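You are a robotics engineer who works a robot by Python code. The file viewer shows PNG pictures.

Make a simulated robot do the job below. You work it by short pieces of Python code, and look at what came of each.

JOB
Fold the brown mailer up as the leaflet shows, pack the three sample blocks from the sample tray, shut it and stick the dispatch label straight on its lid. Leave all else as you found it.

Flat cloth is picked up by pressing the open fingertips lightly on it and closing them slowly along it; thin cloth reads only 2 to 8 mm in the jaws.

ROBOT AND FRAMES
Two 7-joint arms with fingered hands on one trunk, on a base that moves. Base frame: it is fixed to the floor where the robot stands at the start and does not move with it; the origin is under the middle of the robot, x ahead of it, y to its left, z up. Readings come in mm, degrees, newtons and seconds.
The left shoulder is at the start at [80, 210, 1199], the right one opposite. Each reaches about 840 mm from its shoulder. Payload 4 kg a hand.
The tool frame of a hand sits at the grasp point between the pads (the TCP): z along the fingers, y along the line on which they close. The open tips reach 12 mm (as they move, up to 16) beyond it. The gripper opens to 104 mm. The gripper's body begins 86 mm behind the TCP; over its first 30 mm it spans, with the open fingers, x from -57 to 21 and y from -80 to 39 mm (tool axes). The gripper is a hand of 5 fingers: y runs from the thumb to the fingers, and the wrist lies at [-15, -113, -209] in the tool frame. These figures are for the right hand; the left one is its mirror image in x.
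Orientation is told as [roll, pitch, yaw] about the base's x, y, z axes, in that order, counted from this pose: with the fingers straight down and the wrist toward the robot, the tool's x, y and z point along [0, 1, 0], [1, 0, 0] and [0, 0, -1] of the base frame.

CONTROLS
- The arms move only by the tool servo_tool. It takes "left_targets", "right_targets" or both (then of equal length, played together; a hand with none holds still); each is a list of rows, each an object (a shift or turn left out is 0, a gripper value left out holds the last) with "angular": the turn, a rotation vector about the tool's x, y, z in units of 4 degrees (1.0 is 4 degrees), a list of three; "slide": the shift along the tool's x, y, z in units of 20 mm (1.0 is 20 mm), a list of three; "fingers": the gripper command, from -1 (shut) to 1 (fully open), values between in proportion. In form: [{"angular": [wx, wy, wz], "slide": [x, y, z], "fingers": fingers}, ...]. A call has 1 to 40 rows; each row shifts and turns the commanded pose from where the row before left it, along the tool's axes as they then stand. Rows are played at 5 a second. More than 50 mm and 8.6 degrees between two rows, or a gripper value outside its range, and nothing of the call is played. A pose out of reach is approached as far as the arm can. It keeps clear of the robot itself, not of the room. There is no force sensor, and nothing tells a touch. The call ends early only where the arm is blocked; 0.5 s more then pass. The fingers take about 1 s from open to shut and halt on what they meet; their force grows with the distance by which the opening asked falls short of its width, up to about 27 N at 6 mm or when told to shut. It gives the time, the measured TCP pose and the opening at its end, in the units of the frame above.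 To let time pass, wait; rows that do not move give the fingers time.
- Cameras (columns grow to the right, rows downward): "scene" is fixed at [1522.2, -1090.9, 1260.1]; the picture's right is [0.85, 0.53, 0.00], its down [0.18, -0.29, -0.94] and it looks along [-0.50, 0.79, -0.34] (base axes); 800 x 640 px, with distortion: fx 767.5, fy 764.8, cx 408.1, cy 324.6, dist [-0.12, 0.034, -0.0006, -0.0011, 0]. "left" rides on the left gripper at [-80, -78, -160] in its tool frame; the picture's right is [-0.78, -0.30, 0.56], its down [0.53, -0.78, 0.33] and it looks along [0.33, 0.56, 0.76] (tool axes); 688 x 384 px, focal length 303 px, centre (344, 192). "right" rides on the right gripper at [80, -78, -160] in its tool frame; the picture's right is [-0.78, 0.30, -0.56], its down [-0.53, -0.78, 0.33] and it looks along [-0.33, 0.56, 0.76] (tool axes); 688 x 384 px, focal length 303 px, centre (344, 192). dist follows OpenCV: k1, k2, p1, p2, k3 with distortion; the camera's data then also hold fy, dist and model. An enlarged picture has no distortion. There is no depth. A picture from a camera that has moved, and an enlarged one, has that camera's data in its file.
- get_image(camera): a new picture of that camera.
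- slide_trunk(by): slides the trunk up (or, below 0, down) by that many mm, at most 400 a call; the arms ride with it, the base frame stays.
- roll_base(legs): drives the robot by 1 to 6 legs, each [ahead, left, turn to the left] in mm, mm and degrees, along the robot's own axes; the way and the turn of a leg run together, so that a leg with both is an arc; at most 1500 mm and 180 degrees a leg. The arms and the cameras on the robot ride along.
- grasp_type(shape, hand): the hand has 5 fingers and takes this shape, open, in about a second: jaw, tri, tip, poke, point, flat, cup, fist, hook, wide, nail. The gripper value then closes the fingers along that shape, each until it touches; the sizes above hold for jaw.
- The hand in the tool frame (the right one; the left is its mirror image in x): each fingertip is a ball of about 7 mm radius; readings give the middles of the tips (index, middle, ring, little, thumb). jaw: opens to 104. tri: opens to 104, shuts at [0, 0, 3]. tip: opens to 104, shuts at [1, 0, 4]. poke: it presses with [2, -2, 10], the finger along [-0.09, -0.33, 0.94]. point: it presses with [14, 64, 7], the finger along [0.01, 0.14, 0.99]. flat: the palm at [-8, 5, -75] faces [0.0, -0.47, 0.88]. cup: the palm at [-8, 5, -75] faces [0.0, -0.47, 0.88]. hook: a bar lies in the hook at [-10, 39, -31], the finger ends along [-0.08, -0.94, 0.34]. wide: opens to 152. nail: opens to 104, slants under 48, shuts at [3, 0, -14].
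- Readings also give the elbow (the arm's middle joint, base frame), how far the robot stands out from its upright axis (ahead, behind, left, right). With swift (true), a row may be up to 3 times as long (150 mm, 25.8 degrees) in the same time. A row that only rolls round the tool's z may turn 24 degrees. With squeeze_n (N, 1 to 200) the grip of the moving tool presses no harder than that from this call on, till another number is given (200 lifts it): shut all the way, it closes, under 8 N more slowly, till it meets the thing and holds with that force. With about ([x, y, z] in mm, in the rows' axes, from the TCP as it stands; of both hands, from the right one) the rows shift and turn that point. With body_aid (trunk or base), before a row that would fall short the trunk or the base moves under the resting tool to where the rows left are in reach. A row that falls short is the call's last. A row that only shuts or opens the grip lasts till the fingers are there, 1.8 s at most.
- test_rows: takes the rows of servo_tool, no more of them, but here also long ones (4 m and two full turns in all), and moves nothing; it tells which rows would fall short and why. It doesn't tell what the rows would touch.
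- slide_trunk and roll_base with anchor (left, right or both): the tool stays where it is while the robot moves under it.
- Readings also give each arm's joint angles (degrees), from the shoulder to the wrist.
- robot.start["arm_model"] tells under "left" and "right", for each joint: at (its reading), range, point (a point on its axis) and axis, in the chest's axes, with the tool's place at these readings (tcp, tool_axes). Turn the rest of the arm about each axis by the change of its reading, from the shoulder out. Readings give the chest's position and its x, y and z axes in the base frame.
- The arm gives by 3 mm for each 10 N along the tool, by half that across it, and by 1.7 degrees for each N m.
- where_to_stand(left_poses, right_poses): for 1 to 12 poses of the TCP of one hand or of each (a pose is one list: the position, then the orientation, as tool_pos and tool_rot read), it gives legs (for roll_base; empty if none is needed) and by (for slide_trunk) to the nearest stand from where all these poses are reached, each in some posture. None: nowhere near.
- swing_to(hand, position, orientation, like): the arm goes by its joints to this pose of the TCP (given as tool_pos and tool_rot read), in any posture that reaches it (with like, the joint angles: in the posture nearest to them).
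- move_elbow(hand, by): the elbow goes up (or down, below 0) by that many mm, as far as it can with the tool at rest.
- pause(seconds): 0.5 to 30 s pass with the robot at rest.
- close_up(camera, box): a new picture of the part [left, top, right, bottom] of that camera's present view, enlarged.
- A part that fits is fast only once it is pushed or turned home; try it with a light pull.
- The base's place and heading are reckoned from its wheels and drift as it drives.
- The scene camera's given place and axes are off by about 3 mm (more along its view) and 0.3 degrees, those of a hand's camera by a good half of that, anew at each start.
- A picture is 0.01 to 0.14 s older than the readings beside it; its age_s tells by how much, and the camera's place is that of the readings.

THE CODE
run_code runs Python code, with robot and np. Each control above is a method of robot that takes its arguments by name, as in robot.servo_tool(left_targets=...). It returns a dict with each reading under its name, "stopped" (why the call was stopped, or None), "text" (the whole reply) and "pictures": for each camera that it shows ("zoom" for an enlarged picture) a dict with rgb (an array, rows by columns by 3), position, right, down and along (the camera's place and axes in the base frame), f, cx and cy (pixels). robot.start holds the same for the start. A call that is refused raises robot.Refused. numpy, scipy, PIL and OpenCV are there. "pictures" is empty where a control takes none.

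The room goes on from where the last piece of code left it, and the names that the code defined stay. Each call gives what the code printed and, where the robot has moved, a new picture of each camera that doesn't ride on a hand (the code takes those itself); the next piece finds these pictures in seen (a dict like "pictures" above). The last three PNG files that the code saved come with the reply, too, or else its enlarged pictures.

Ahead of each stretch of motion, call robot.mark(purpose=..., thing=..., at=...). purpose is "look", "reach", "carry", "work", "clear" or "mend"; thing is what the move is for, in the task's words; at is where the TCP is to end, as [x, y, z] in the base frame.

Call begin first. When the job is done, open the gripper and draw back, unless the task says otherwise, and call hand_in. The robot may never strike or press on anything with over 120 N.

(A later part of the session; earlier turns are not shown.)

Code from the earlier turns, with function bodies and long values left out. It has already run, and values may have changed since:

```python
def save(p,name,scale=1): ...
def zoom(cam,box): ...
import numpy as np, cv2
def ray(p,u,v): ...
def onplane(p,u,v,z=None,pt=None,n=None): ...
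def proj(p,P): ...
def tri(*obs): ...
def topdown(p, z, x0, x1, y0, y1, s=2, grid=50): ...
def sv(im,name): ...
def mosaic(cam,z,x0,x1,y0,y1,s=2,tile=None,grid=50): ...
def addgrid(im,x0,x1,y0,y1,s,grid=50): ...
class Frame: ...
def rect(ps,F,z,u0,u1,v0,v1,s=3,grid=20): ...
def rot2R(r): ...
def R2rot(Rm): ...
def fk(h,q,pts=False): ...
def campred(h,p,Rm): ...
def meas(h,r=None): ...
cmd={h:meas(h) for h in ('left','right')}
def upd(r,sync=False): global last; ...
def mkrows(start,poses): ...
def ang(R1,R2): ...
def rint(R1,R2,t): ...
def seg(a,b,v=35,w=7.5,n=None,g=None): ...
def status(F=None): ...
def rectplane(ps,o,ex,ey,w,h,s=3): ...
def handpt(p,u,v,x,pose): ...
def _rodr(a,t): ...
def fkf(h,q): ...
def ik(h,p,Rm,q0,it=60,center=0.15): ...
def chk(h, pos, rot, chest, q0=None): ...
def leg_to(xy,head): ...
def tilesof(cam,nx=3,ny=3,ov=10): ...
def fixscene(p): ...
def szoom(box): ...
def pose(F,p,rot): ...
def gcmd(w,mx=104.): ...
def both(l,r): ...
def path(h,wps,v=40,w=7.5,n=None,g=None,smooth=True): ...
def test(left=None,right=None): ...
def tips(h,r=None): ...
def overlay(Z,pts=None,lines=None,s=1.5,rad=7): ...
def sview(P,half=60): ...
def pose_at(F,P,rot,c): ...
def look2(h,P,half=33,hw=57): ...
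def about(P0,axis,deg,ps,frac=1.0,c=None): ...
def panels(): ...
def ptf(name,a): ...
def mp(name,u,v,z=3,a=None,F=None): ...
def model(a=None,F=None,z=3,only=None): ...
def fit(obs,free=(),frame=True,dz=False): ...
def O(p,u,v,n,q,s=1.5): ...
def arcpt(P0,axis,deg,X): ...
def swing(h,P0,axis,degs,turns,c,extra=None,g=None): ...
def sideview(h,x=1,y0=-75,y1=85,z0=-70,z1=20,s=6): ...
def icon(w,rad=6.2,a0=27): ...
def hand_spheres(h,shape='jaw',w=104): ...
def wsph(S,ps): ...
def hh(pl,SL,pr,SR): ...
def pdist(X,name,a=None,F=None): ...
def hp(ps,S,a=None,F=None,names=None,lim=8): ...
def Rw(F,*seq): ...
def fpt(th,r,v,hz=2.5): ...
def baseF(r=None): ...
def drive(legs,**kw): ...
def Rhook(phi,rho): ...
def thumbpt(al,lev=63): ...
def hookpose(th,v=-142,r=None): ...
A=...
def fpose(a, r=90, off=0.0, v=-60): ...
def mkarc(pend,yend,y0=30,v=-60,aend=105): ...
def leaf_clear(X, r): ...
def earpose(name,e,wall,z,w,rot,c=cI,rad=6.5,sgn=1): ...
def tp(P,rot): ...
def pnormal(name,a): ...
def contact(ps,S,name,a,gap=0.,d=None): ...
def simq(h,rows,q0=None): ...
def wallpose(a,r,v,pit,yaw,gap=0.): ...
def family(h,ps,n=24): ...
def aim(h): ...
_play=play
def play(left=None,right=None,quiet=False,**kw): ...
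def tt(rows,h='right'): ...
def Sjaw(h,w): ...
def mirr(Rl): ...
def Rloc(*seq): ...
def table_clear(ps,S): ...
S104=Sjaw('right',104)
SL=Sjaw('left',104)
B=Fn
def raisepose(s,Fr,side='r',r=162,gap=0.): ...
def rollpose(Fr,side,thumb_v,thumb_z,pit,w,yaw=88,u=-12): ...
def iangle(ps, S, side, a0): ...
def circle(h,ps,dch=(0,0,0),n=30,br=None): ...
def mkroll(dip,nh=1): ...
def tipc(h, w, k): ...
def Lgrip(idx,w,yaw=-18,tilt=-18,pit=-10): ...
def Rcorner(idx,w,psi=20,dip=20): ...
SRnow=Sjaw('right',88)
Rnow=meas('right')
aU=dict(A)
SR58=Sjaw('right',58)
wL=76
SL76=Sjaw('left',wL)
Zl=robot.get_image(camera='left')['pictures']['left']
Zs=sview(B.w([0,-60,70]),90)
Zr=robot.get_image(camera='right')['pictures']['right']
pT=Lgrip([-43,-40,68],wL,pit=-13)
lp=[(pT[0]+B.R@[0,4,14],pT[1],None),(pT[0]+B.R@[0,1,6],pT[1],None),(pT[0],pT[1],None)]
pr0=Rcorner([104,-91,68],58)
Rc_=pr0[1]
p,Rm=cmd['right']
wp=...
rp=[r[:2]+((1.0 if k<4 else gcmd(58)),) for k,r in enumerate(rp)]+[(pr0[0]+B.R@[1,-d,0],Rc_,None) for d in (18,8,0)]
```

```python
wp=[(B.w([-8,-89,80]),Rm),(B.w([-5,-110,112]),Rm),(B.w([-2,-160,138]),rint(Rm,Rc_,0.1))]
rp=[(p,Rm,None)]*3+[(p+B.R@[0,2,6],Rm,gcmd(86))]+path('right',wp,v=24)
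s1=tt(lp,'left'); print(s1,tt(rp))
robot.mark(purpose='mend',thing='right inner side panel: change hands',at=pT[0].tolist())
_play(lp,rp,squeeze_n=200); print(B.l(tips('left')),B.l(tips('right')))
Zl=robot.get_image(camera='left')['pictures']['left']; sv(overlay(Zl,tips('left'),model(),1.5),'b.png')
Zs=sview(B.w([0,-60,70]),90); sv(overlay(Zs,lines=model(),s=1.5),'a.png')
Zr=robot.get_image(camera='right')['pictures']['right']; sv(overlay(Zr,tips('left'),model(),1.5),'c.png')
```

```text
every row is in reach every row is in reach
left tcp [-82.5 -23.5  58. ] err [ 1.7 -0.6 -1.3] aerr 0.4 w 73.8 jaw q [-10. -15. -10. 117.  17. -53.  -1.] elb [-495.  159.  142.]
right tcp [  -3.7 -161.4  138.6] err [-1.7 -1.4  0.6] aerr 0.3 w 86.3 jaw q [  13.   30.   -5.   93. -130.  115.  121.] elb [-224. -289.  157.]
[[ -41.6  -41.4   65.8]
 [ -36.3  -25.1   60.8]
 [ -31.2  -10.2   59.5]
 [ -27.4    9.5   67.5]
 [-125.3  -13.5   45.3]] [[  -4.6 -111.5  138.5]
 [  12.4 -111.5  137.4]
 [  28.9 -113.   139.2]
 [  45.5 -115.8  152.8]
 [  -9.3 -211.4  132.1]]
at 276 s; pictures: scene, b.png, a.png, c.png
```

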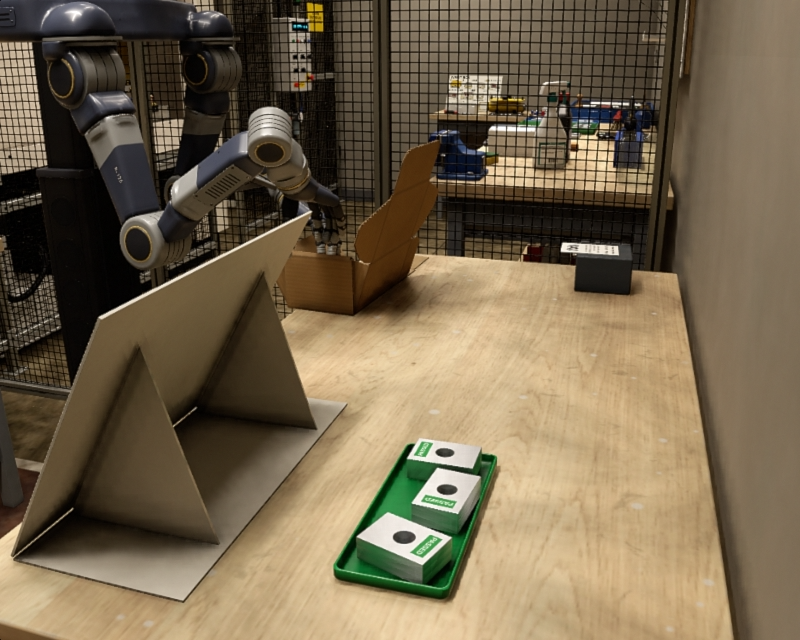

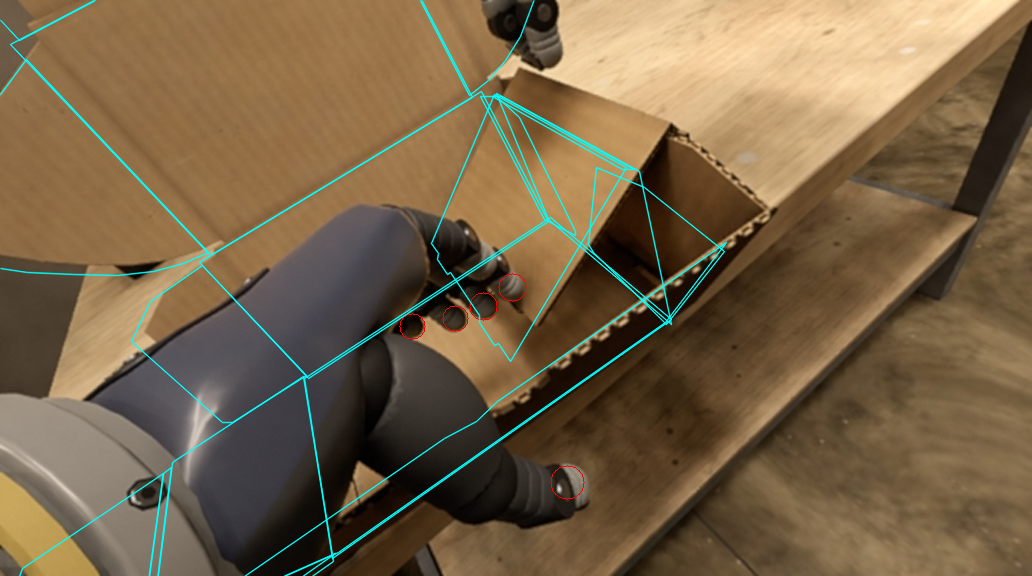

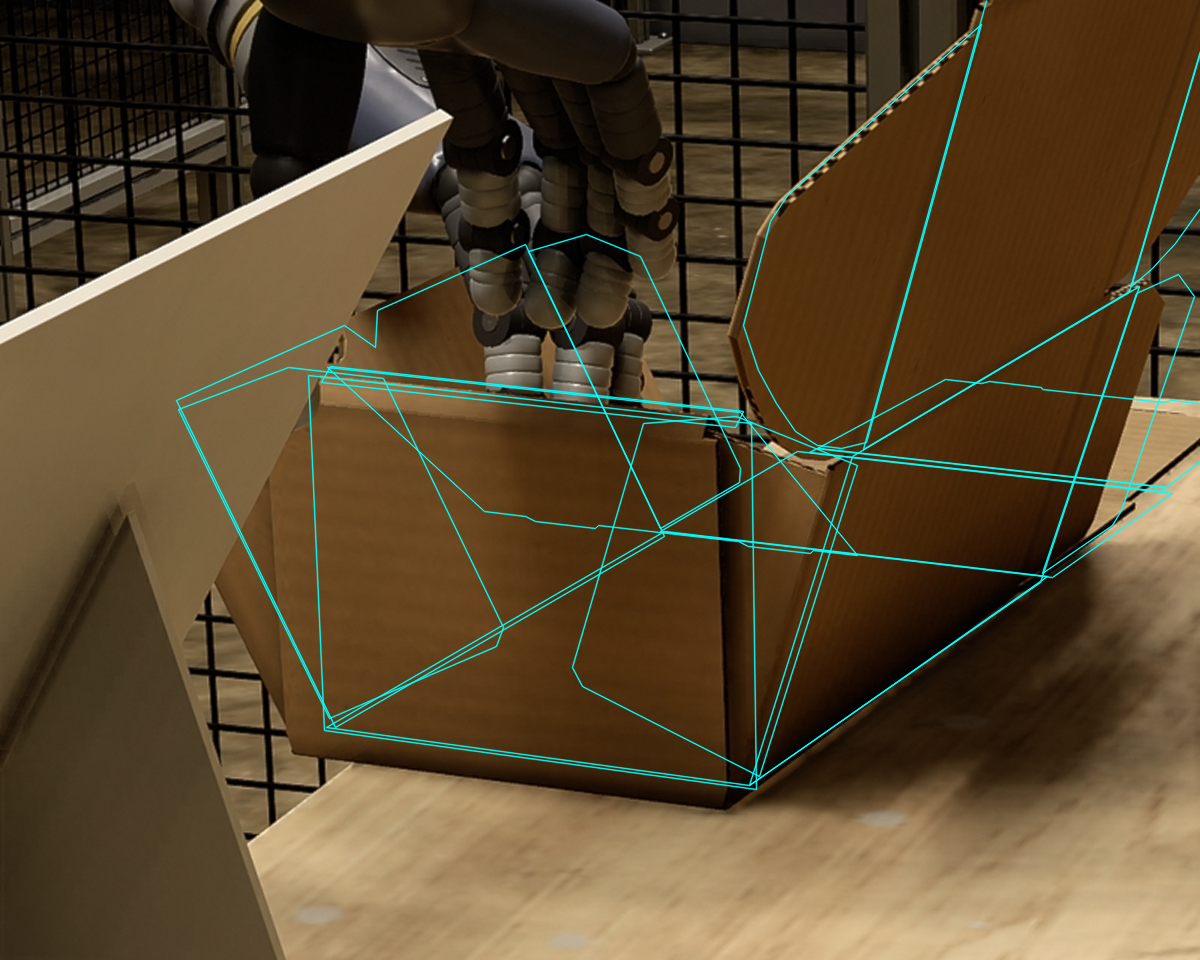

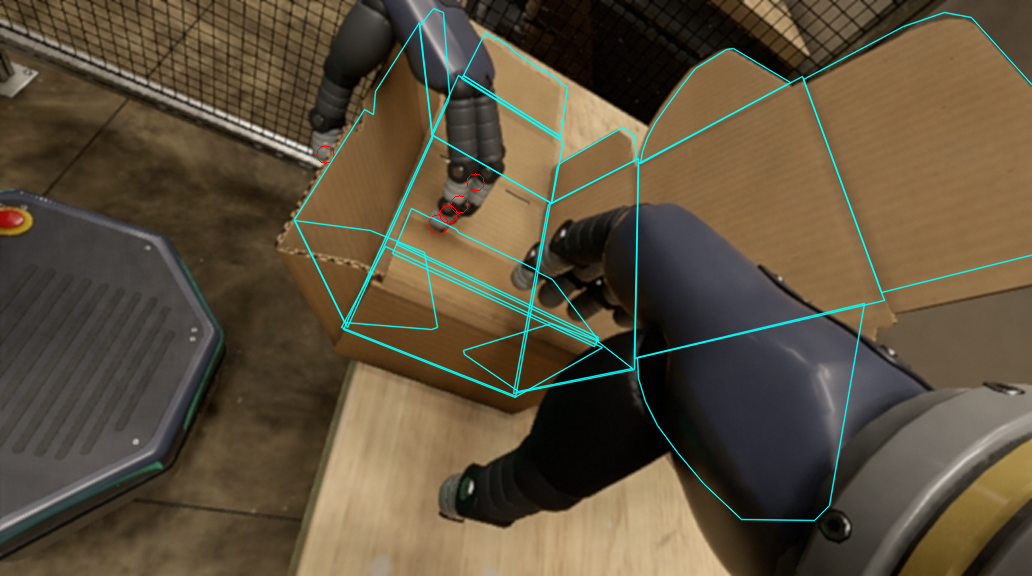

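```python
B=Frame(B.w([-2,-17,0]),B.deg+1); A.update(Sr=83,Pr=57,Ir=62,EFr=85,EKr=85)
obs=[O(Zs,725,808,'base',(68.5,-109,0)),O(Zs,292,753,'base',(-68.5,-109,0)),O(Zs,717,438,'Sr',(68.5,-211.5,0)),O(Zs,827,472,'EKr',(167.5,-104.5,0)),O(Zs,1148,282,'EKl',(165,142,0)),O(Zs,1134,505,'Sl',(68.5,211.5,3)),O(Zs,729,337,'Wr',(228,-191.5,3)),
O(Zl,669,123,'Ir',(-64,-217.5,0)),O(Zl,519,68,'Ir',(64,-217.5,0)),O(Zl,537,324,'Ir',(-61,-319.5,0)),O(Zl,768,209,'F',(-170,-104.5,3)),O(Zl,210,253,'K',(170,104.5,3)),
O(Zr,277,243,'F',(-170,-104.5,0)),O(Zr,336,352,'base',(-68.5,-109,0)),O(Zr,514,413,'base',(68.5,-109,0)),O(Zr,372,283,'Sr',(-68.5,-211.5,0)),O(Zr,506,191,'base',(21,101.5,3)),O(Zr,529,203,'base',(49,101.5,3)),O(Zr,473,41,'Il',(-61,319.5,3))]
Fn,an=fit(obs,free=('F','K','Sr','Ir'))
B=Fn; A.update({k:an[k] for k in ('F','K','Sr','Ir')})
Rm,t=ptf('Ir',A); print('L tips on I',((B.l(tips('left'))-t)@Rm)[:2],B.l(tips('left')))
sv(overlay(Zl,tips('left'),model(),1.5),'b.png'); sv(overlay(Zr,tips('left'),model(),1.5),'c.png')
```

```text
fit [-140.8   71.7    0. ] turn -4.64 {'F': np.float64(63.5), 'K': np.float64(72.5), 'Sr': np.float64(86.4), 'Ir': np.float64(69.8)} res [3.2 0.9 2.3 1.6 1.  2.1 1.8 2.8 2.8 2.5 2.5 3.  1.7 2.9 2.5 4.5 1.2 1.7 8.3]
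L tips on I [[ -40.8 -310.8   -8. ]
 [ -35.1 -327.   -12.6]] [[ -40.8  -26.    65.8]
 [ -35.1   -9.9   60.8]
 [ -29.6    4.9   59.5]
 [ -25.3   24.4   67.5]
 [-123.7    4.    45.3]]
at 276 s; pictures: b.png, c.png
```

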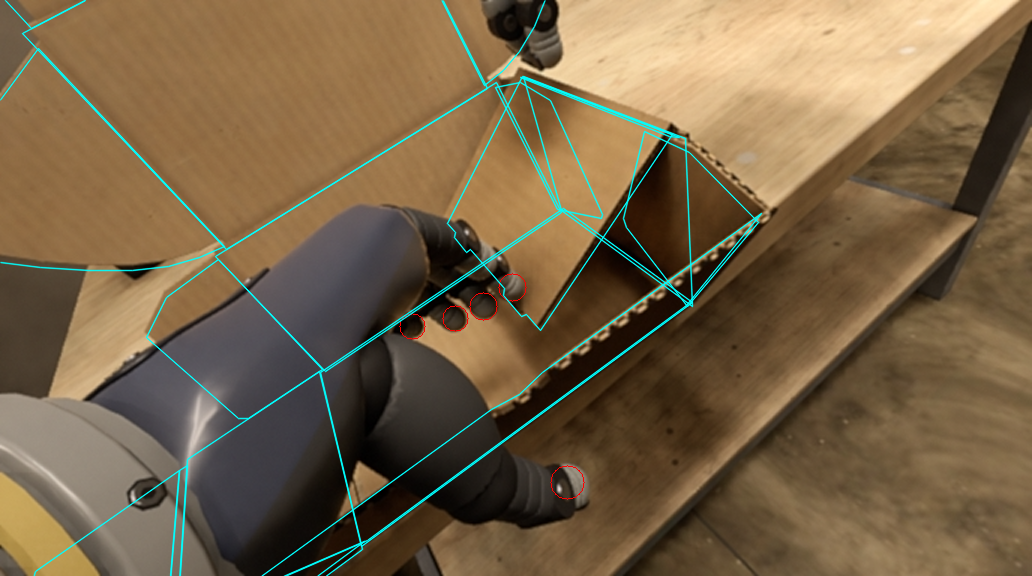

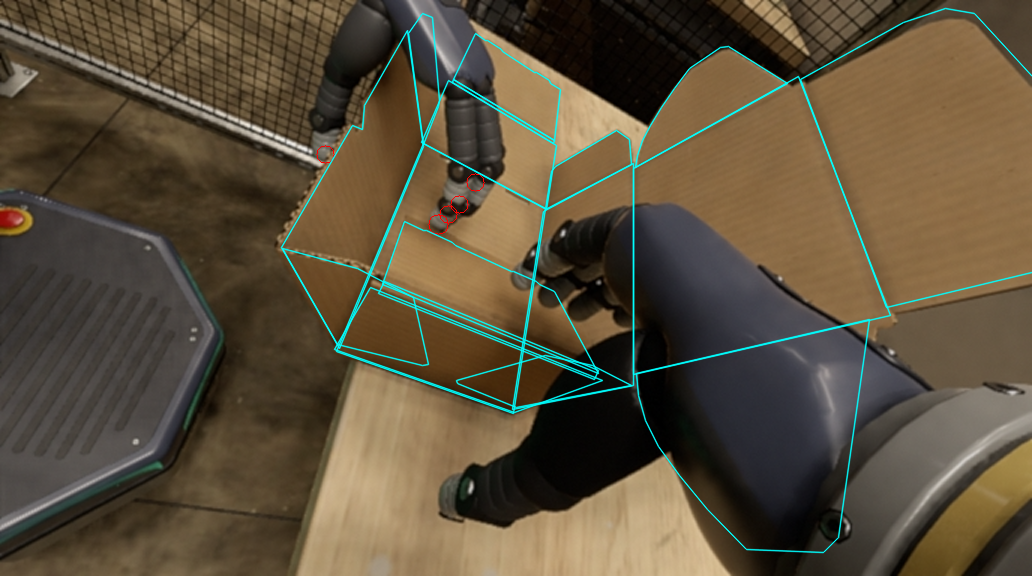

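```python
pr0=Rcorner([103,-93,68],58); Rc_=pr0[1]; p,Rm=cmd['right']
wp=[(B.w([6,-188,120]),rint(Rm,Rc_,0.4)),(B.w([34,-178,76]),rint(Rm,Rc_,0.82)),(pr0[0]+B.R@[-4,-36,-2],Rc_)]
rp=path('right',wp,v=24,g=gcmd(58))+[(pr0[0]+B.R@[du,-d,0],Rc_,None) for du,d in ((1,22),(1,10),(0,0))]
for k,r in enumerate(rp):
    S=Sjaw('right',86) if k<4 else SR58
    print(k,B.l(r[0]).round(),{k:v[0] for k,v in hp(r[:2],S,lim=14).items()},round(table_clear(r[:2],S)),round(leaf_clear(*wsph(S,r[:2]))))
s=tt(rp); print(s)
if 'every' in s:
    robot.mark(purpose='reach',thing='back wall of the mailer, right corner',at=pr0[0].tolist())
    play(right=rp); print(B.l(tips('left')),B.l(tips('right')))
    Zl=robot.get_image(camera='left')['pictures']['left']; sv(overlay(Zl,tips('right'),model(),1.5),'b.png')
    Zs=sview(B.w([20,-80,70]),80); sv(overlay(Zs,lines=model(),s=1.5),'a.png')
    Zr=robot.get_image(camera='right')['pictures']['right']; sv(overlay(Zr,tips('right'),model(),1.5),'c.png')
```

```text
0 [  -2. -154.  134.] {} 119 163
1 [  -0. -163.  130.] {} 113 140
2 [   2. -172.  127.] {} 108 119
3 [   4. -181.  123.] {} 104 100
4 [   7. -188.  118.] {} 101 83
5 [  13. -186.  110.] {} 93 69
6 [  18. -184.  101.] {} 82 58
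7 [  24. -182.   92.] {} 71 48
8 [  29. -180.   83.] {} 58 40
9 [  36. -176.   75.] {} 45 35
10 [  52. -161.   68.] {} 33 35
11 [  67. -146.   61.] {} 22 41
12 [  72. -132.   63.] {'K': 11.5, 'EKr': 11.8} 24 52
13 [  72. -120.   63.] {'K': 8.0, 'EKr': 9.5, 'Sr': 9.8} 24 63
14 [  71. -110.   63.] {'K': 7.0, 'EKr': 2.4, 'Sr': -0.2} 24 73
every row is in reach
left tcp [-81.2  -7.2  57.9] err [ 1.8 -0.7 -1.4] aerr 0.3 w 74.5 jaw q [-10. -15. -10. 117.  17. -53.  -1.] elb [-489.  186.  142.]
right tcp [  69.4 -110.7   60.7] err [-1.4 -0.8 -2.7] aerr 0.1 w 56.7 jaw q [  17.   24.    2.   58. -106.   83.  161.] elb [-259. -267.  143.]
[[ -40.6  -25.9   65.7]
 [ -35.    -9.8   60.7]
 [ -29.5    5.    59.4]
 [ -25.3   24.6   67.4]
 [-123.7    3.8   45.2]] [[ 100.9  -92.7   65.1]
 [ 102.6  -98.1   49.4]
 [ 106.8 -106.7   35.5]
 [ 114.3 -122.1   23.7]
 [  35.6 -120.4   59.5]]
at 279 s; pictures: scene, b.png, a.png, c.png
```

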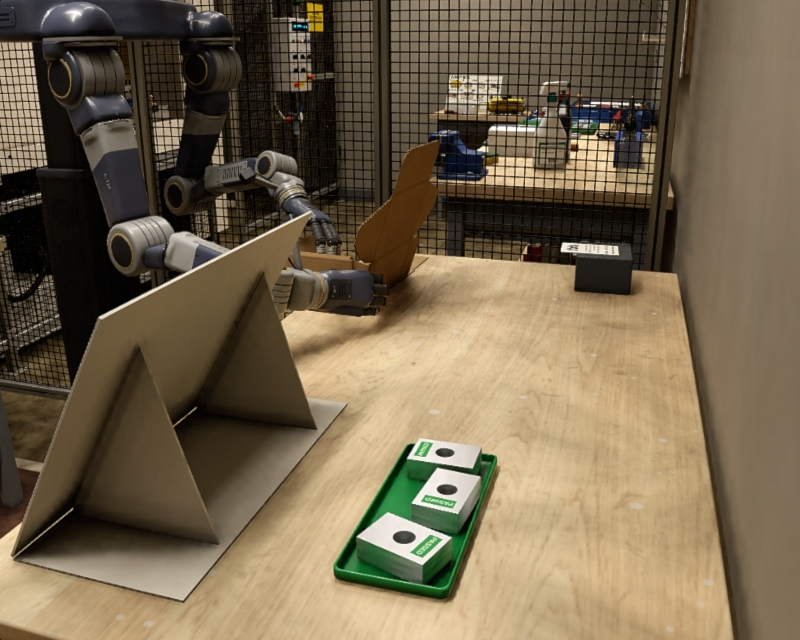

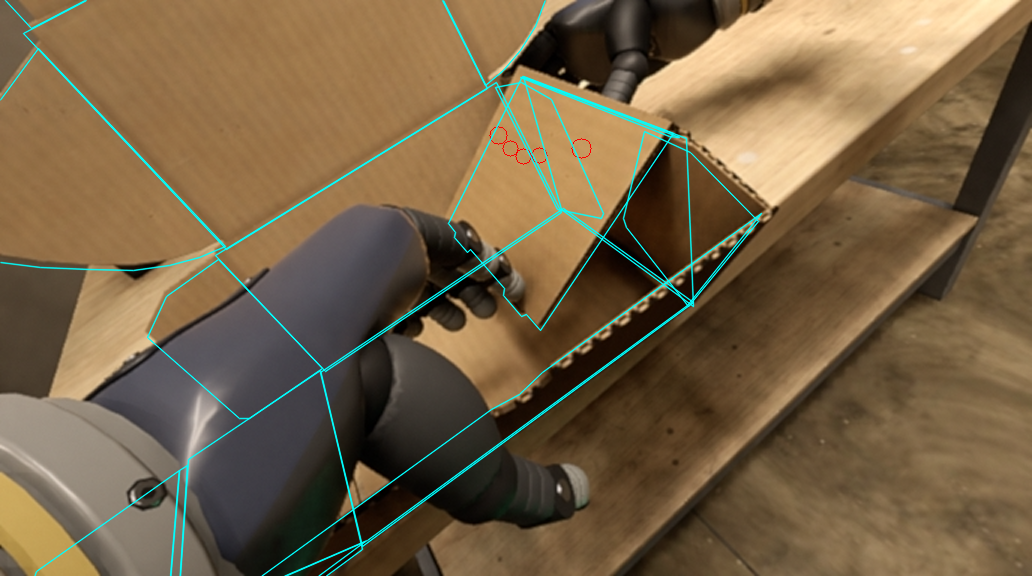

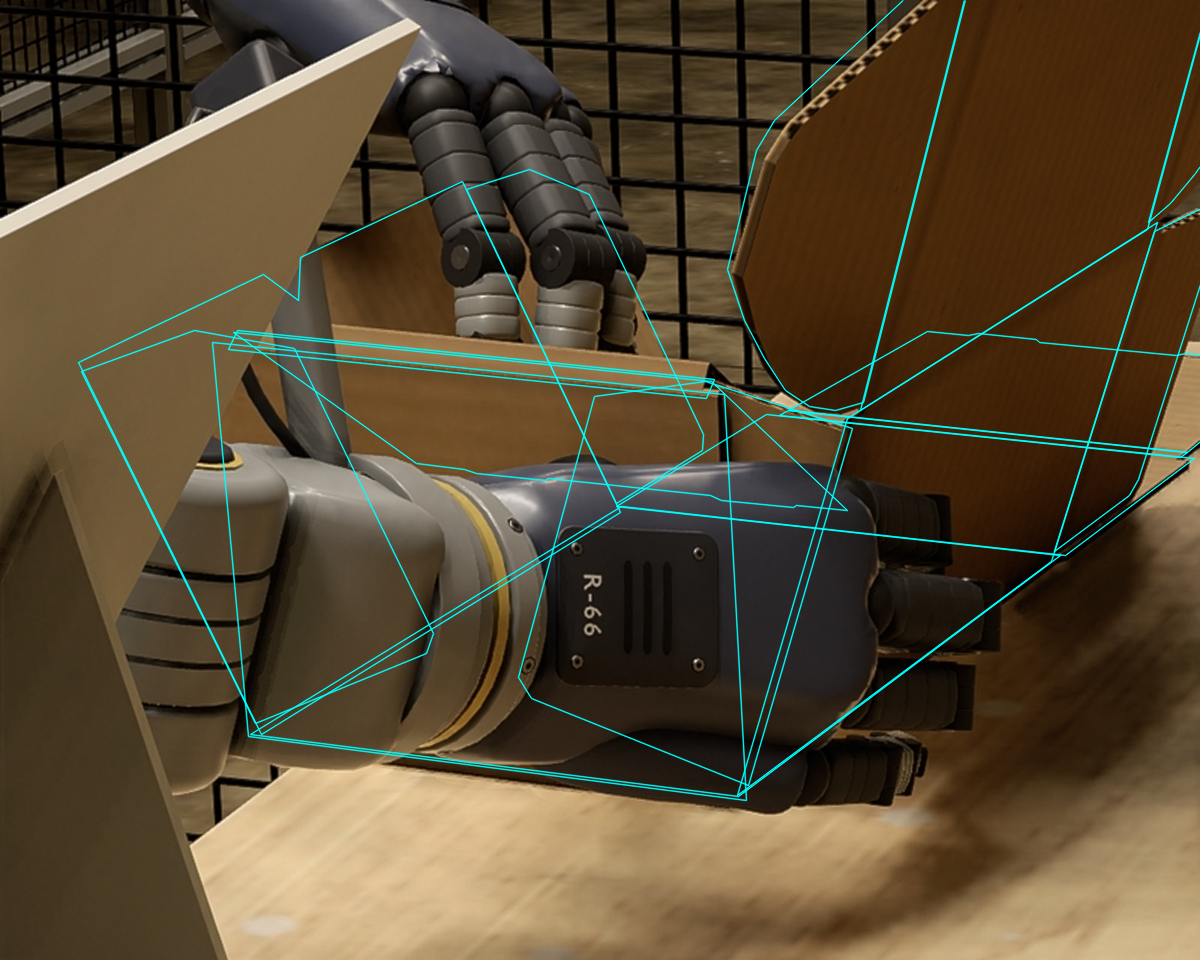

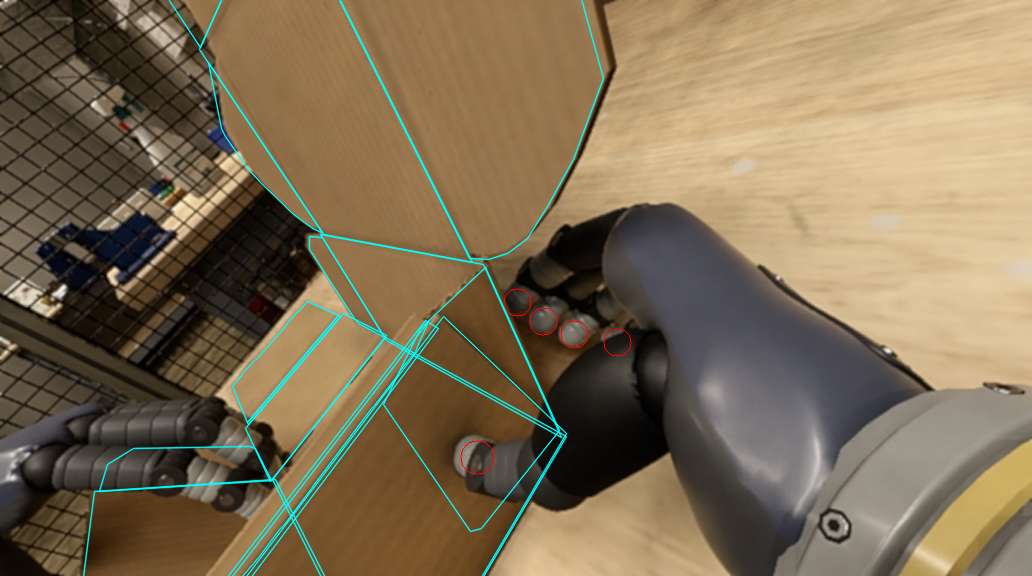

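```python
a1=dict(A); a1.update(F=90,K=90,Sr=90,Pr=57,Ir=66,EFr=90,EKr=90); eu=B.R@np.array([1.,0,0]); ev=B.R@np.array([0,1.,0])
L1=Lgrip([0,-38,76],wL,yaw=0,tilt=-15,pit=-13); L1c=contact(L1,SL76,'F',a1,0); print('L',B.l(L1c[0]+L1c[1]@tipc('left',wL,0)),B.l(L1c[0]+L1c[1]@tipc('left',wL,4)),hp(L1c,SL76,a1,lim=10))
L2=Lgrip([0,-93.5,60],wL,yaw=0,tilt=-17,pit=-13); L2c=contact(L2,SL76,'F',aU,0); print('L2',B.l(L2c[0]+L2c[1]@tipc('left',wL,0)),B.l(L2c[0]+L2c[1]@tipc('left',wL,4)),hp(L2c,SL76,aU,lim=10))
X,r_=wsph(SL76,L2c); d=pdist(X,'F',aU)-r_; print([(SL76[i,:3].round().tolist(),round(d[i],1)) for i in np.argsort(d)[:5]])
R1c=Rcorner([74.5,-89,70],58); print(hp(R1c,SR58,a1,lim=10),hh(L2c,SL76,R1c,SR58))
Ls=(L1c[0]+eu*6,L1c[1]); Rs=(R1c[0]-eu*6,R1c[1])
mid=Lgrip([-28,-38,76],wL,yaw=-4,tilt=-15,pit=-13)
lp=path('left',[mid,Ls],n=9); rp=path('right',[(cmd['right'][0]+ev*3-eu*7,Rc_),Rs],n=9)
for a_,b_ in zip(lp,rp): print(B.l(a_[0]+a_[1]@tipc('left',wL,0)).round(),B.l(a_[0]+a_[1]@tipc('left',wL,4)).round(),B.l(b_[0]+b_[1]@tipc('right',58,0)).round(),{k:v[0] for k,v in hp(a_[:2],SL76,lim=4).items()},{k:v[0] for k,v in hp(b_[:2],SR58,lim=4).items()})
lp2=seg(Ls,(L2c[0]+eu*6-ev*6,L2c[1]),n=8)
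r=robot.test_rows(left_targets=mkrows(cmd['left'],lp+lp2),right_targets=mkrows(cmd['right'],rp+[rp[-1]]*8)); print(r['text'][:300])
```

```text
L [-45. -38.  76.] [-133.8  -37.4   55.1] {'F': (-0.9, [44, 38, -49]), 'Ir': (0.3, [-6, 45, 3])}
L2 [-45.  -93.5  60. ] [-133.8  -93.6   39.1] {'F': (-5.3, [44, 38, -49]), 'EFr': (3.7, [-6, 45, 3]), 'Sr': (6.7, [-6, 45, 3]), 'Pr': (9.1, [-10, 41, -35]), 'Ir': (0.7, [-6, 45, 3])}
[([44.0, 38.0, -49.0], np.float64(-5.3)), ([28.0, 41.0, -61.0], np.float64(-3.1)), ([44.0, 40.0, -40.0], np.float64(-0.7)), ([-10.0, 41.0, -35.0], np.float64(-0.2)), ([44.0, 30.0, -66.0], np.float64(-0.2))]
{'K': (0.2, [6, 36, 3]), 'EFr': (7.3, [0, -37, 2]), 'EKr': (2.7, [0, -37, 2]), 'Sr': (-0.3, [0, -37, 2])} (np.float64(43.360078633015924), array([-6., 45.,  3.]), array([  0. , -37. ,   2.5]))
[-40. -27.  69.] [-125.   -0.   48.] [ 99. -91.  68.] {'F': 3.6} {'K': 3.6, 'EKr': 0.6, 'Sr': -1.7}
[-38. -28.  70.] [-124.   -5.   49.] [ 96. -90.  68.] {'F': 3.7} {'K': 0.1, 'EKr': -1.2, 'Sr': -3.2}
[-36. -30.  71.] [-122.  -10.   51.] [ 92. -90.  68.] {'F': 3.8} {'K': -3.7, 'EKr': -1.6, 'Sr': -3.3}
[-34. -32.  72.] [-121.  -15.   52.] [ 88. -90.  69.] {'F': 1.7} {'K': -6.1, 'EKr': -2.5, 'Sr': -3.5}
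[-32. -34.  74.] [-120.  -20.   53.] [ 84. -90.  69.] {'F': 0.3} {'K': -6.8, 'EKr': -4.5, 'Sr': -3.7}
[-30. -36.  75.] [-118.  -25.   54.] [ 80. -89.  69.] {'F': -1.2} {'K': -6.3, 'EKr': -4.1, 'Sr': -3.8}
[-28. -38.  76.] [-117.  -30.   55.] [ 76. -89.  69.] {'F': -2.8} {'K': -6.7, 'EKr': -3.6, 'Sr': -4.0}
[-33. -38.  76.] [-122.  -34.   55.] [ 72. -89.  70.] {'F': 2.0} {'K': -6.5, 'EKr': -5.6, 'Sr': -4.1}
[-39. -38.  76.] [-128.  -37.   55.] [ 68. -89.  70.] {} {'K': -7.0, 'EKr': -7.0, 'Sr': -4.3}
every row is in reach
left fingertips at the last pose, as now bent (base frame): [[633.0, -49.0, 857.0], [629.0, -33.0, 852.0], [626.0, -17.0, 851.0], [619.0, 2.0, 860.0], [546.0, -68.0, 836.0]]
right fingertips at the last pose, as now bent (base frame): [[734.0, -16.0, 868.0], [737.0, -20.0, 852.
at 279 s; pictures: scene
```

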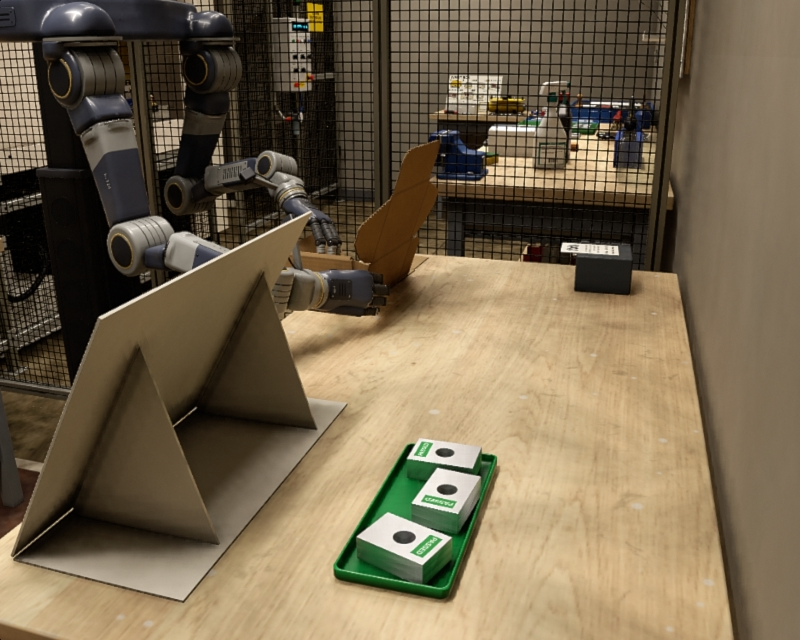

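```python
STh=SL76[(SL76[:,1]<-20)&(SL76[:,2]>-100)]
def cont2(ps,S,name,a):
    best=None
    for d in np.arange(-20,25,0.25):
        p=ps[0]+eu*d; X,r_=wsph(S,(p,ps[1])); c=(pdist(X,name,a)-r_).min()
        if c<=0: return (p,ps[1])
L1c=cont2(L1,STh,'F',a1); print('L',B.l(L1c[0]+L1c[1]@tipc('left',wL,0)),B.l(L1c[0]+L1c[1]@tipc('left',wL,4)),hp(L1c,SL76,a1,lim=10))
L2c=cont2(L2,STh,'F',aU); print('L2',B.l(L2c[0]+L2c[1]@tipc('left',wL,0)),B.l(L2c[0]+L2c[1]@tipc('left',wL,4)),hp(L2c,SL76,aU,lim=10))
for ps in (L1c,L2c):
    X,r_=wsph(SL76,ps); d=pdist(X,'F',aU)-r_; print([(SL76[i,:3].round().tolist(),round(d[i],1),B.l(X[i]).round().tolist()) for i in np.argsort(d)[:4]])
Ls=(L1c[0]+eu*6,L1c[1])
lp=path('left',[mid,Ls],n=11); rp=path('right',[(cmd['right'][0]+ev*3-eu*9,Rc_),Rs],n=11)
for a_,b_ in zip(lp,rp): print(B.l(a_[0]+a_[1]@tipc('left',wL,0)).round(),B.l(a_[0]+a_[1]@tipc('left',wL,4)).round(),B.l(b_[0]+b_[1]@tipc('right',58,0)).round(),{k:v[0] for k,v in hp(a_[:2],SL76,lim=4).items()},{k:v[0] for k,v in hp(b_[:2],SR58,lim=4).items()})
lp2=seg(Ls,(L2c[0]+eu*6-ev*6,L2c[1]),n=8)
r=robot.test_rows(left_targets=mkrows(cmd['left'],lp+lp2),right_targets=mkrows(cmd['right'],rp+[rp[-1]]*8)); print(r['text'][:100])
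```

```text
L [ 12.8 -38.   76. ] [-76.  -37.4  55.1] {'F': (-0.1, [0, -46, 2]), 'Ir': (0.3, [-6, 45, 3])}
L2 [ 12.7 -93.5  60. ] [-76.  -93.6  39.1] {'F': (-0.1, [0, -46, 2]), 'EFr': (5.4, [0, -46, 2]), 'EKr': (3.7, [-6, 45, 3]), 'Sr': (6.7, [-6, 45, 3]), 'Pr': (9.1, [-10, 41, -35]), 'Ir': (0.7, [-6, 45, 3])}
[([-0.0, -46.0, 2.0], np.float64(-0.1), [-76.0, -37.0, 55.0]), ([-0.0, -45.0, -7.0], np.float64(0.7), [-77.0, -35.0, 64.0]), ([-1.0, -45.0, -16.0], np.float64(1.5), [-79.0, -34.0, 73.0]), ([-2.0, -43.0, -33.0], np.float64(2.1), [-81.0, -30.0, 90.0])]
[([-0.0, -46.0, 2.0], np.float64(-0.1), [-76.0, -94.0, 39.0]), ([-4.0, -37.0, -68.0], np.float64(0.0), [-83.0, -77.0, 108.0]), ([-0.0, -45.0, -7.0], np.float64(0.7), [-77.0, -91.0, 48.0]), ([-1.0, -45.0, -16.0], np.float64(1.5), [-79.0, -89.0, 57.0])]
[-40. -27.  69.] [-125.   -0.   48.] [100. -92.  68.] {'F': 3.6} {'EKr': 1.2, 'Sr': -1.2}
[-38. -28.  70.] [-124.   -5.   49.] [ 97. -91.  68.] {'F': 3.7} {'K': 1.2, 'EKr': -0.1, 'Sr': -2.2}
[-36. -30.  71.] [-122.  -11.   51.] [ 94. -90.  68.] {'F': 3.7} {'K': -1.6, 'EKr': -1.3, 'Sr': -3.2}
[-34. -32.  72.] [-121.  -16.   52.] [ 91. -90.  68.] {'F': 1.7} {'K': -4.8, 'EKr': -1.7, 'Sr': -3.3}
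[-32. -34.  74.] [-120.  -21.   53.] [ 88. -90.  69.] {'F': 0.2} {'K': -6.3, 'EKr': -2.9, 'Sr': -3.4}
[-30. -36.  75.] [-118.  -26.   54.] [ 84. -90.  69.] {'F': -1.3} {'K': -6.8, 'EKr': -4.6, 'Sr': -3.6}
[-28. -38.  76.] [-117.  -31.   55.] [ 81. -89.  69.] {'F': -2.9} {'K': -6.3, 'EKr': -4.2, 'Sr': -3.7}
[-17. -38.  76.] [-106.  -33.   55.] [ 78. -89.  69.] {'F': -10.3} {'K': -6.1, 'EKr': -3.8, 'Sr': -3.9}
[ -5. -38.  76.] [-94. -34.  55.] [ 75. -89.  70.] {'F': -7.6} {'K': -6.7, 'EKr': -4.2, 'Sr': -4.0}
[  7. -38.  76.] [-82. -36.  55.] [ 72. -89.  70.] {'F': 1.5} {'K': -7.1, 'EKr': -5.6, 'Sr': -4.1}
[ 19. -38.  76.] [-70. -37.  55.] [ 68. -89.  70.] {'Ir': 1.8} {'K': -7.0, 'EKr': -7.0, 'Sr': -4.3}
every row is in reach
left fingertips at the last pose, as now bent (base frame): [[689.0, -37.0, 85
at 279 s; pictures: scene
```

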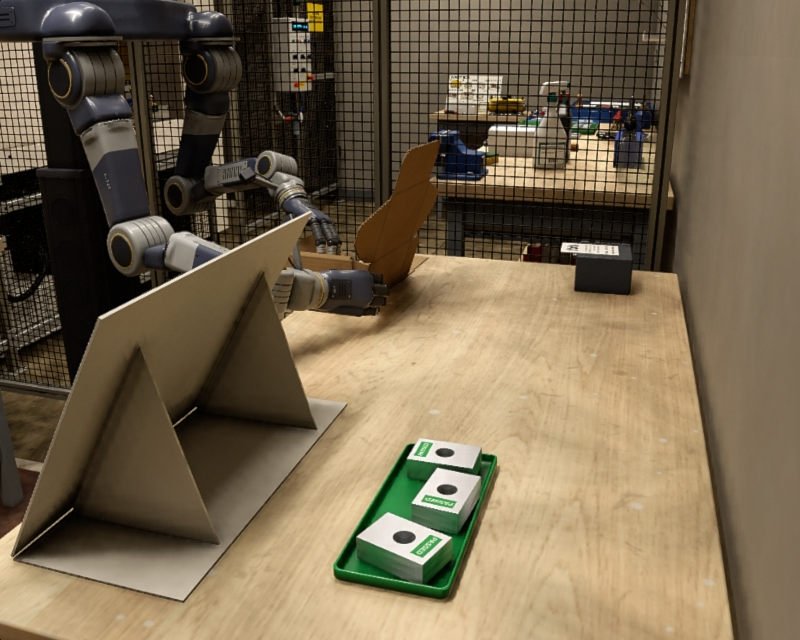

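```python
mid=Lgrip([-31,-39,76],wL,yaw=-2,tilt=-15,pit=-13); rmid=(cmd['right'][0]+ev*3.5-eu*7,Rc_)
lp=seg(cmd['left'],mid,n=4)+seg(mid,Ls,n=9); rp=seg(cmd['right'],rmid,n=4)+seg(rmid,Rs,n=9)
robot.mark(purpose='work',thing='front and back walls of the mailer: hold upright',at=Ls[0].tolist())
_play(lp,rp); print(B.l(tips('left')),B.l(tips('right')))
Zl=robot.get_image(camera='left')['pictures']['left']; sv(overlay(Zl,tips('left'),model(a1),1.5),'b.png')
Zs=sview(B.w([20,-80,70]),80); sv(overlay(Zs,lines=model(a1),s=1.5),'a.png')
Zr=robot.get_image(camera='right')['pictures']['right']; sv(overlay(Zr,tips('right'),model(a1),1.5),'c.png')
```

```text
left tcp [-25.2 -33.2  67.6] err [0.6 0.9 0.1] aerr 0.3 w 75.6 jaw q [ -9.  -1. -29. 109. -20. -59.  43.] elb [-419.  184.  127.]
right tcp [  37.3 -107.3   66.1] err [ 1.  -1.4  0.7] aerr 0.4 w 58.9 jaw q [  18.   17.    2.   68. -106.   84.  163.] elb [-295. -264.  131.]
[[ 18.9 -36.7  75.3]
 [ 15.5 -21.4  69.9]
 [ 14.   -5.1  68.8]
 [ 13.1  13.9  77.3]
 [-69.9 -34.9  53.9]] [[  68.1  -90.    70.8]
 [  70.6  -95.6   54.6]
 [  75.6 -104.1   39.3]
 [  83.  -118.5   31.5]
 [   1.4 -117.4   65.3]]
at 282 s; pictures: scene, b.png, a.png, c.png
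```

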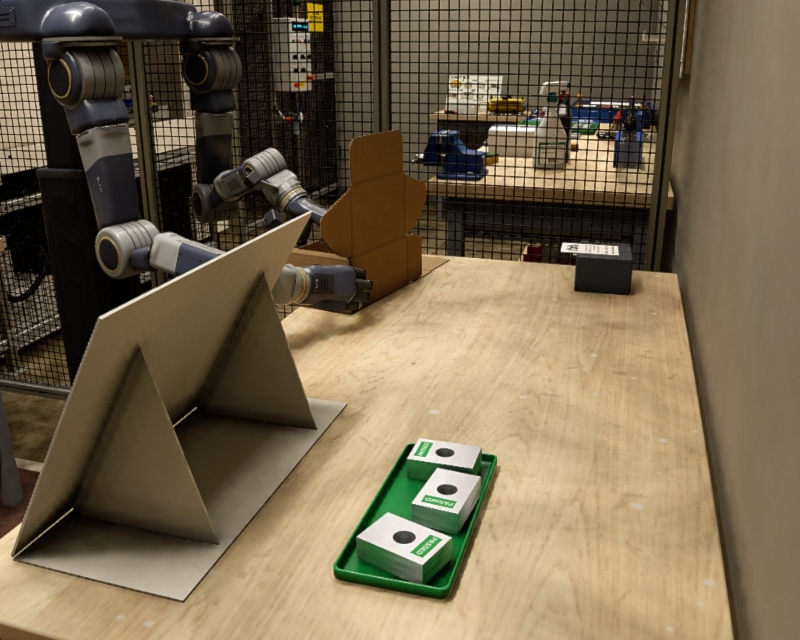

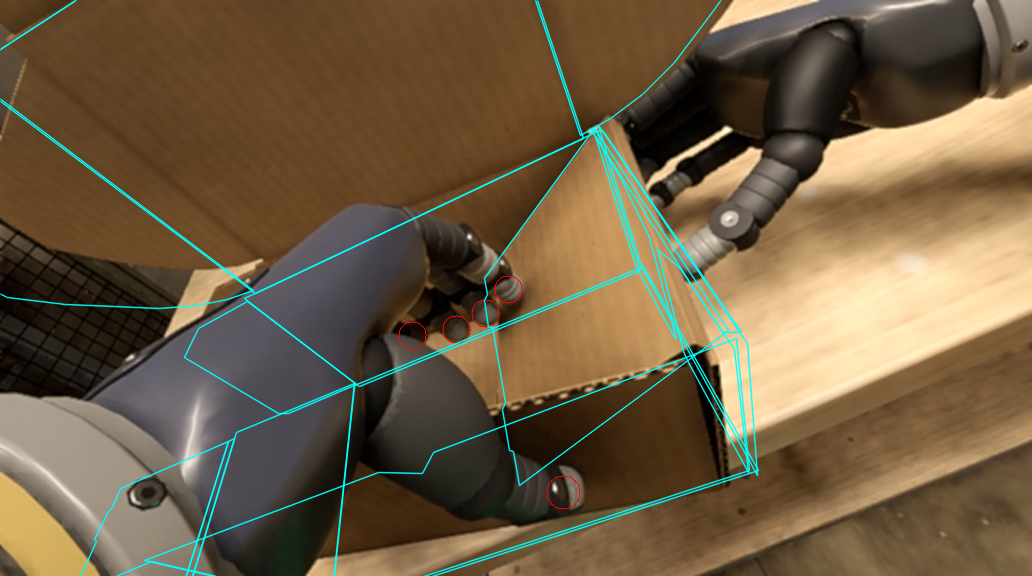

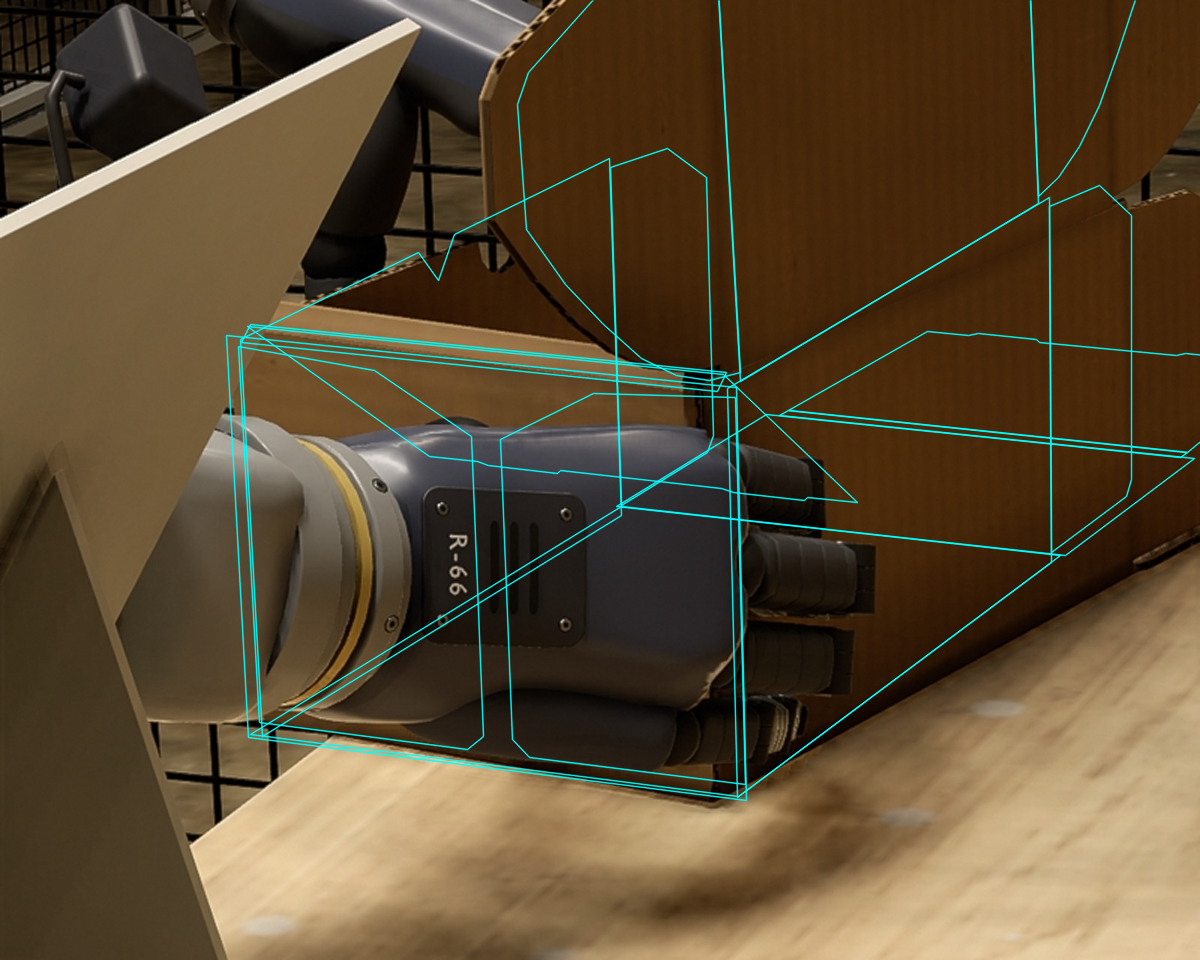

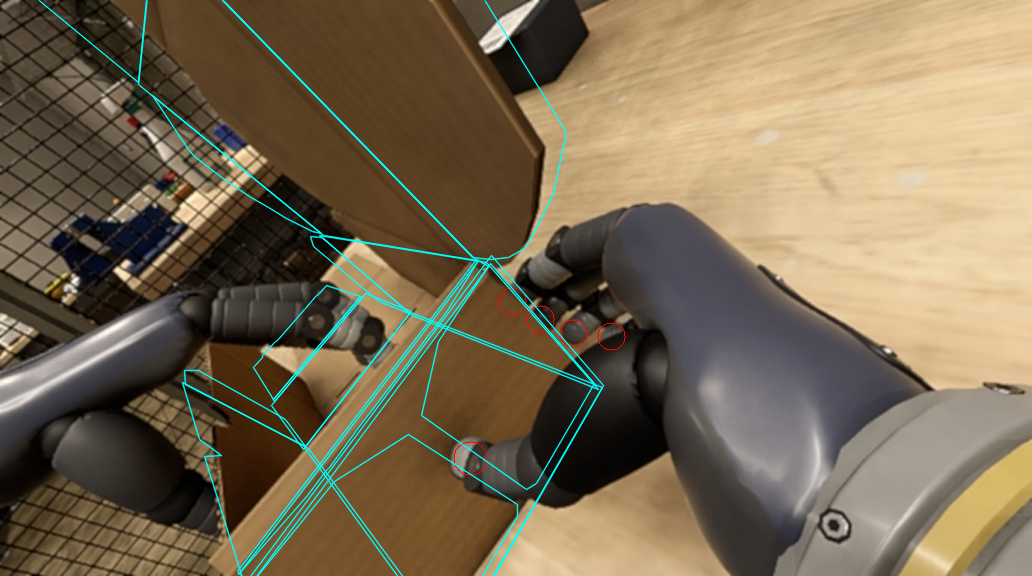

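```python
B=Frame(B.w([5,2,0]),B.deg-7); A.update(a1); A.update(Pr=55,Ir=62)
obs=[O(Zs,714,806,'base',(68.5,-109,0)),O(Zs,1186,192,'EKl',(165,142,0)),O(Zs,486,98,'Wr',(256,-191.5,1.5)),O(Zs,490,221,'Wr',(228,-191.5,1.5)),O(Zs,1137,566,'K',(68,104.5,0)),O(Zs,684,374,'Pr',(64,-217.5,0)),O(Zs,479,243,'F',(-170,-10,3)),
O(Zl,696,345,'Ir',(-64,-217.5,0)),O(Zl,606,116,'Ir',(64,-217.5,0)),O(Zl,728,486,'base',(-68.5,-109,0)),O(Zl,228,266,'K',(170,104.5,3)),O(Zl,585,127,'K',(170,-97,3)),
O(Zr,597,383,'base',(68.5,-109,0)),O(Zr,544,150,'Wr',(228,-191.5,1.5)),O(Zr,211,343,'EFl',(-165,142,1.5))]
Fn,an=fit(obs,free=('F','K','Sr','D'))
print(Fn.l(tips('left')),Fn.l(tips('right')))
sv(overlay(Zl,tips('left'),model(an,Fn),1.5),'b.png'); sv(overlay(Zr,tips('left'),model(an,Fn),1.5),'c.png'); sv(overlay(Zs,None,model(an,Fn),1.5),'a.png')
```

```text
fit [-131.3   79.2    0. ] turn -10.61 {'F': np.float64(90.8), 'K': np.float64(89.2), 'Sr': np.float64(85.1), 'D': np.float64(2.4)} res [ 4.5  1.8  1.   1.9  2.8  3.2  0.6  2.4  1.8  2.1 12.7  6.3  5.3  3.1  4.4]
[[ 14.7 -43.6  75.3]
 [  9.6 -28.7  69.9]
 [  6.5 -12.7  68.8]
 [  3.6   6.1  77.3]
 [-73.8 -51.1  53.9]] [[  69.2  -91.5   70.8]
 [  72.2  -96.8   54.6]
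 [  78.1 -104.8   39.3]
 [  86.9 -118.3   31.5]
 [   5.6 -125.7   65.3]]
at 282 s; pictures: b.png, c.png, a.png
```

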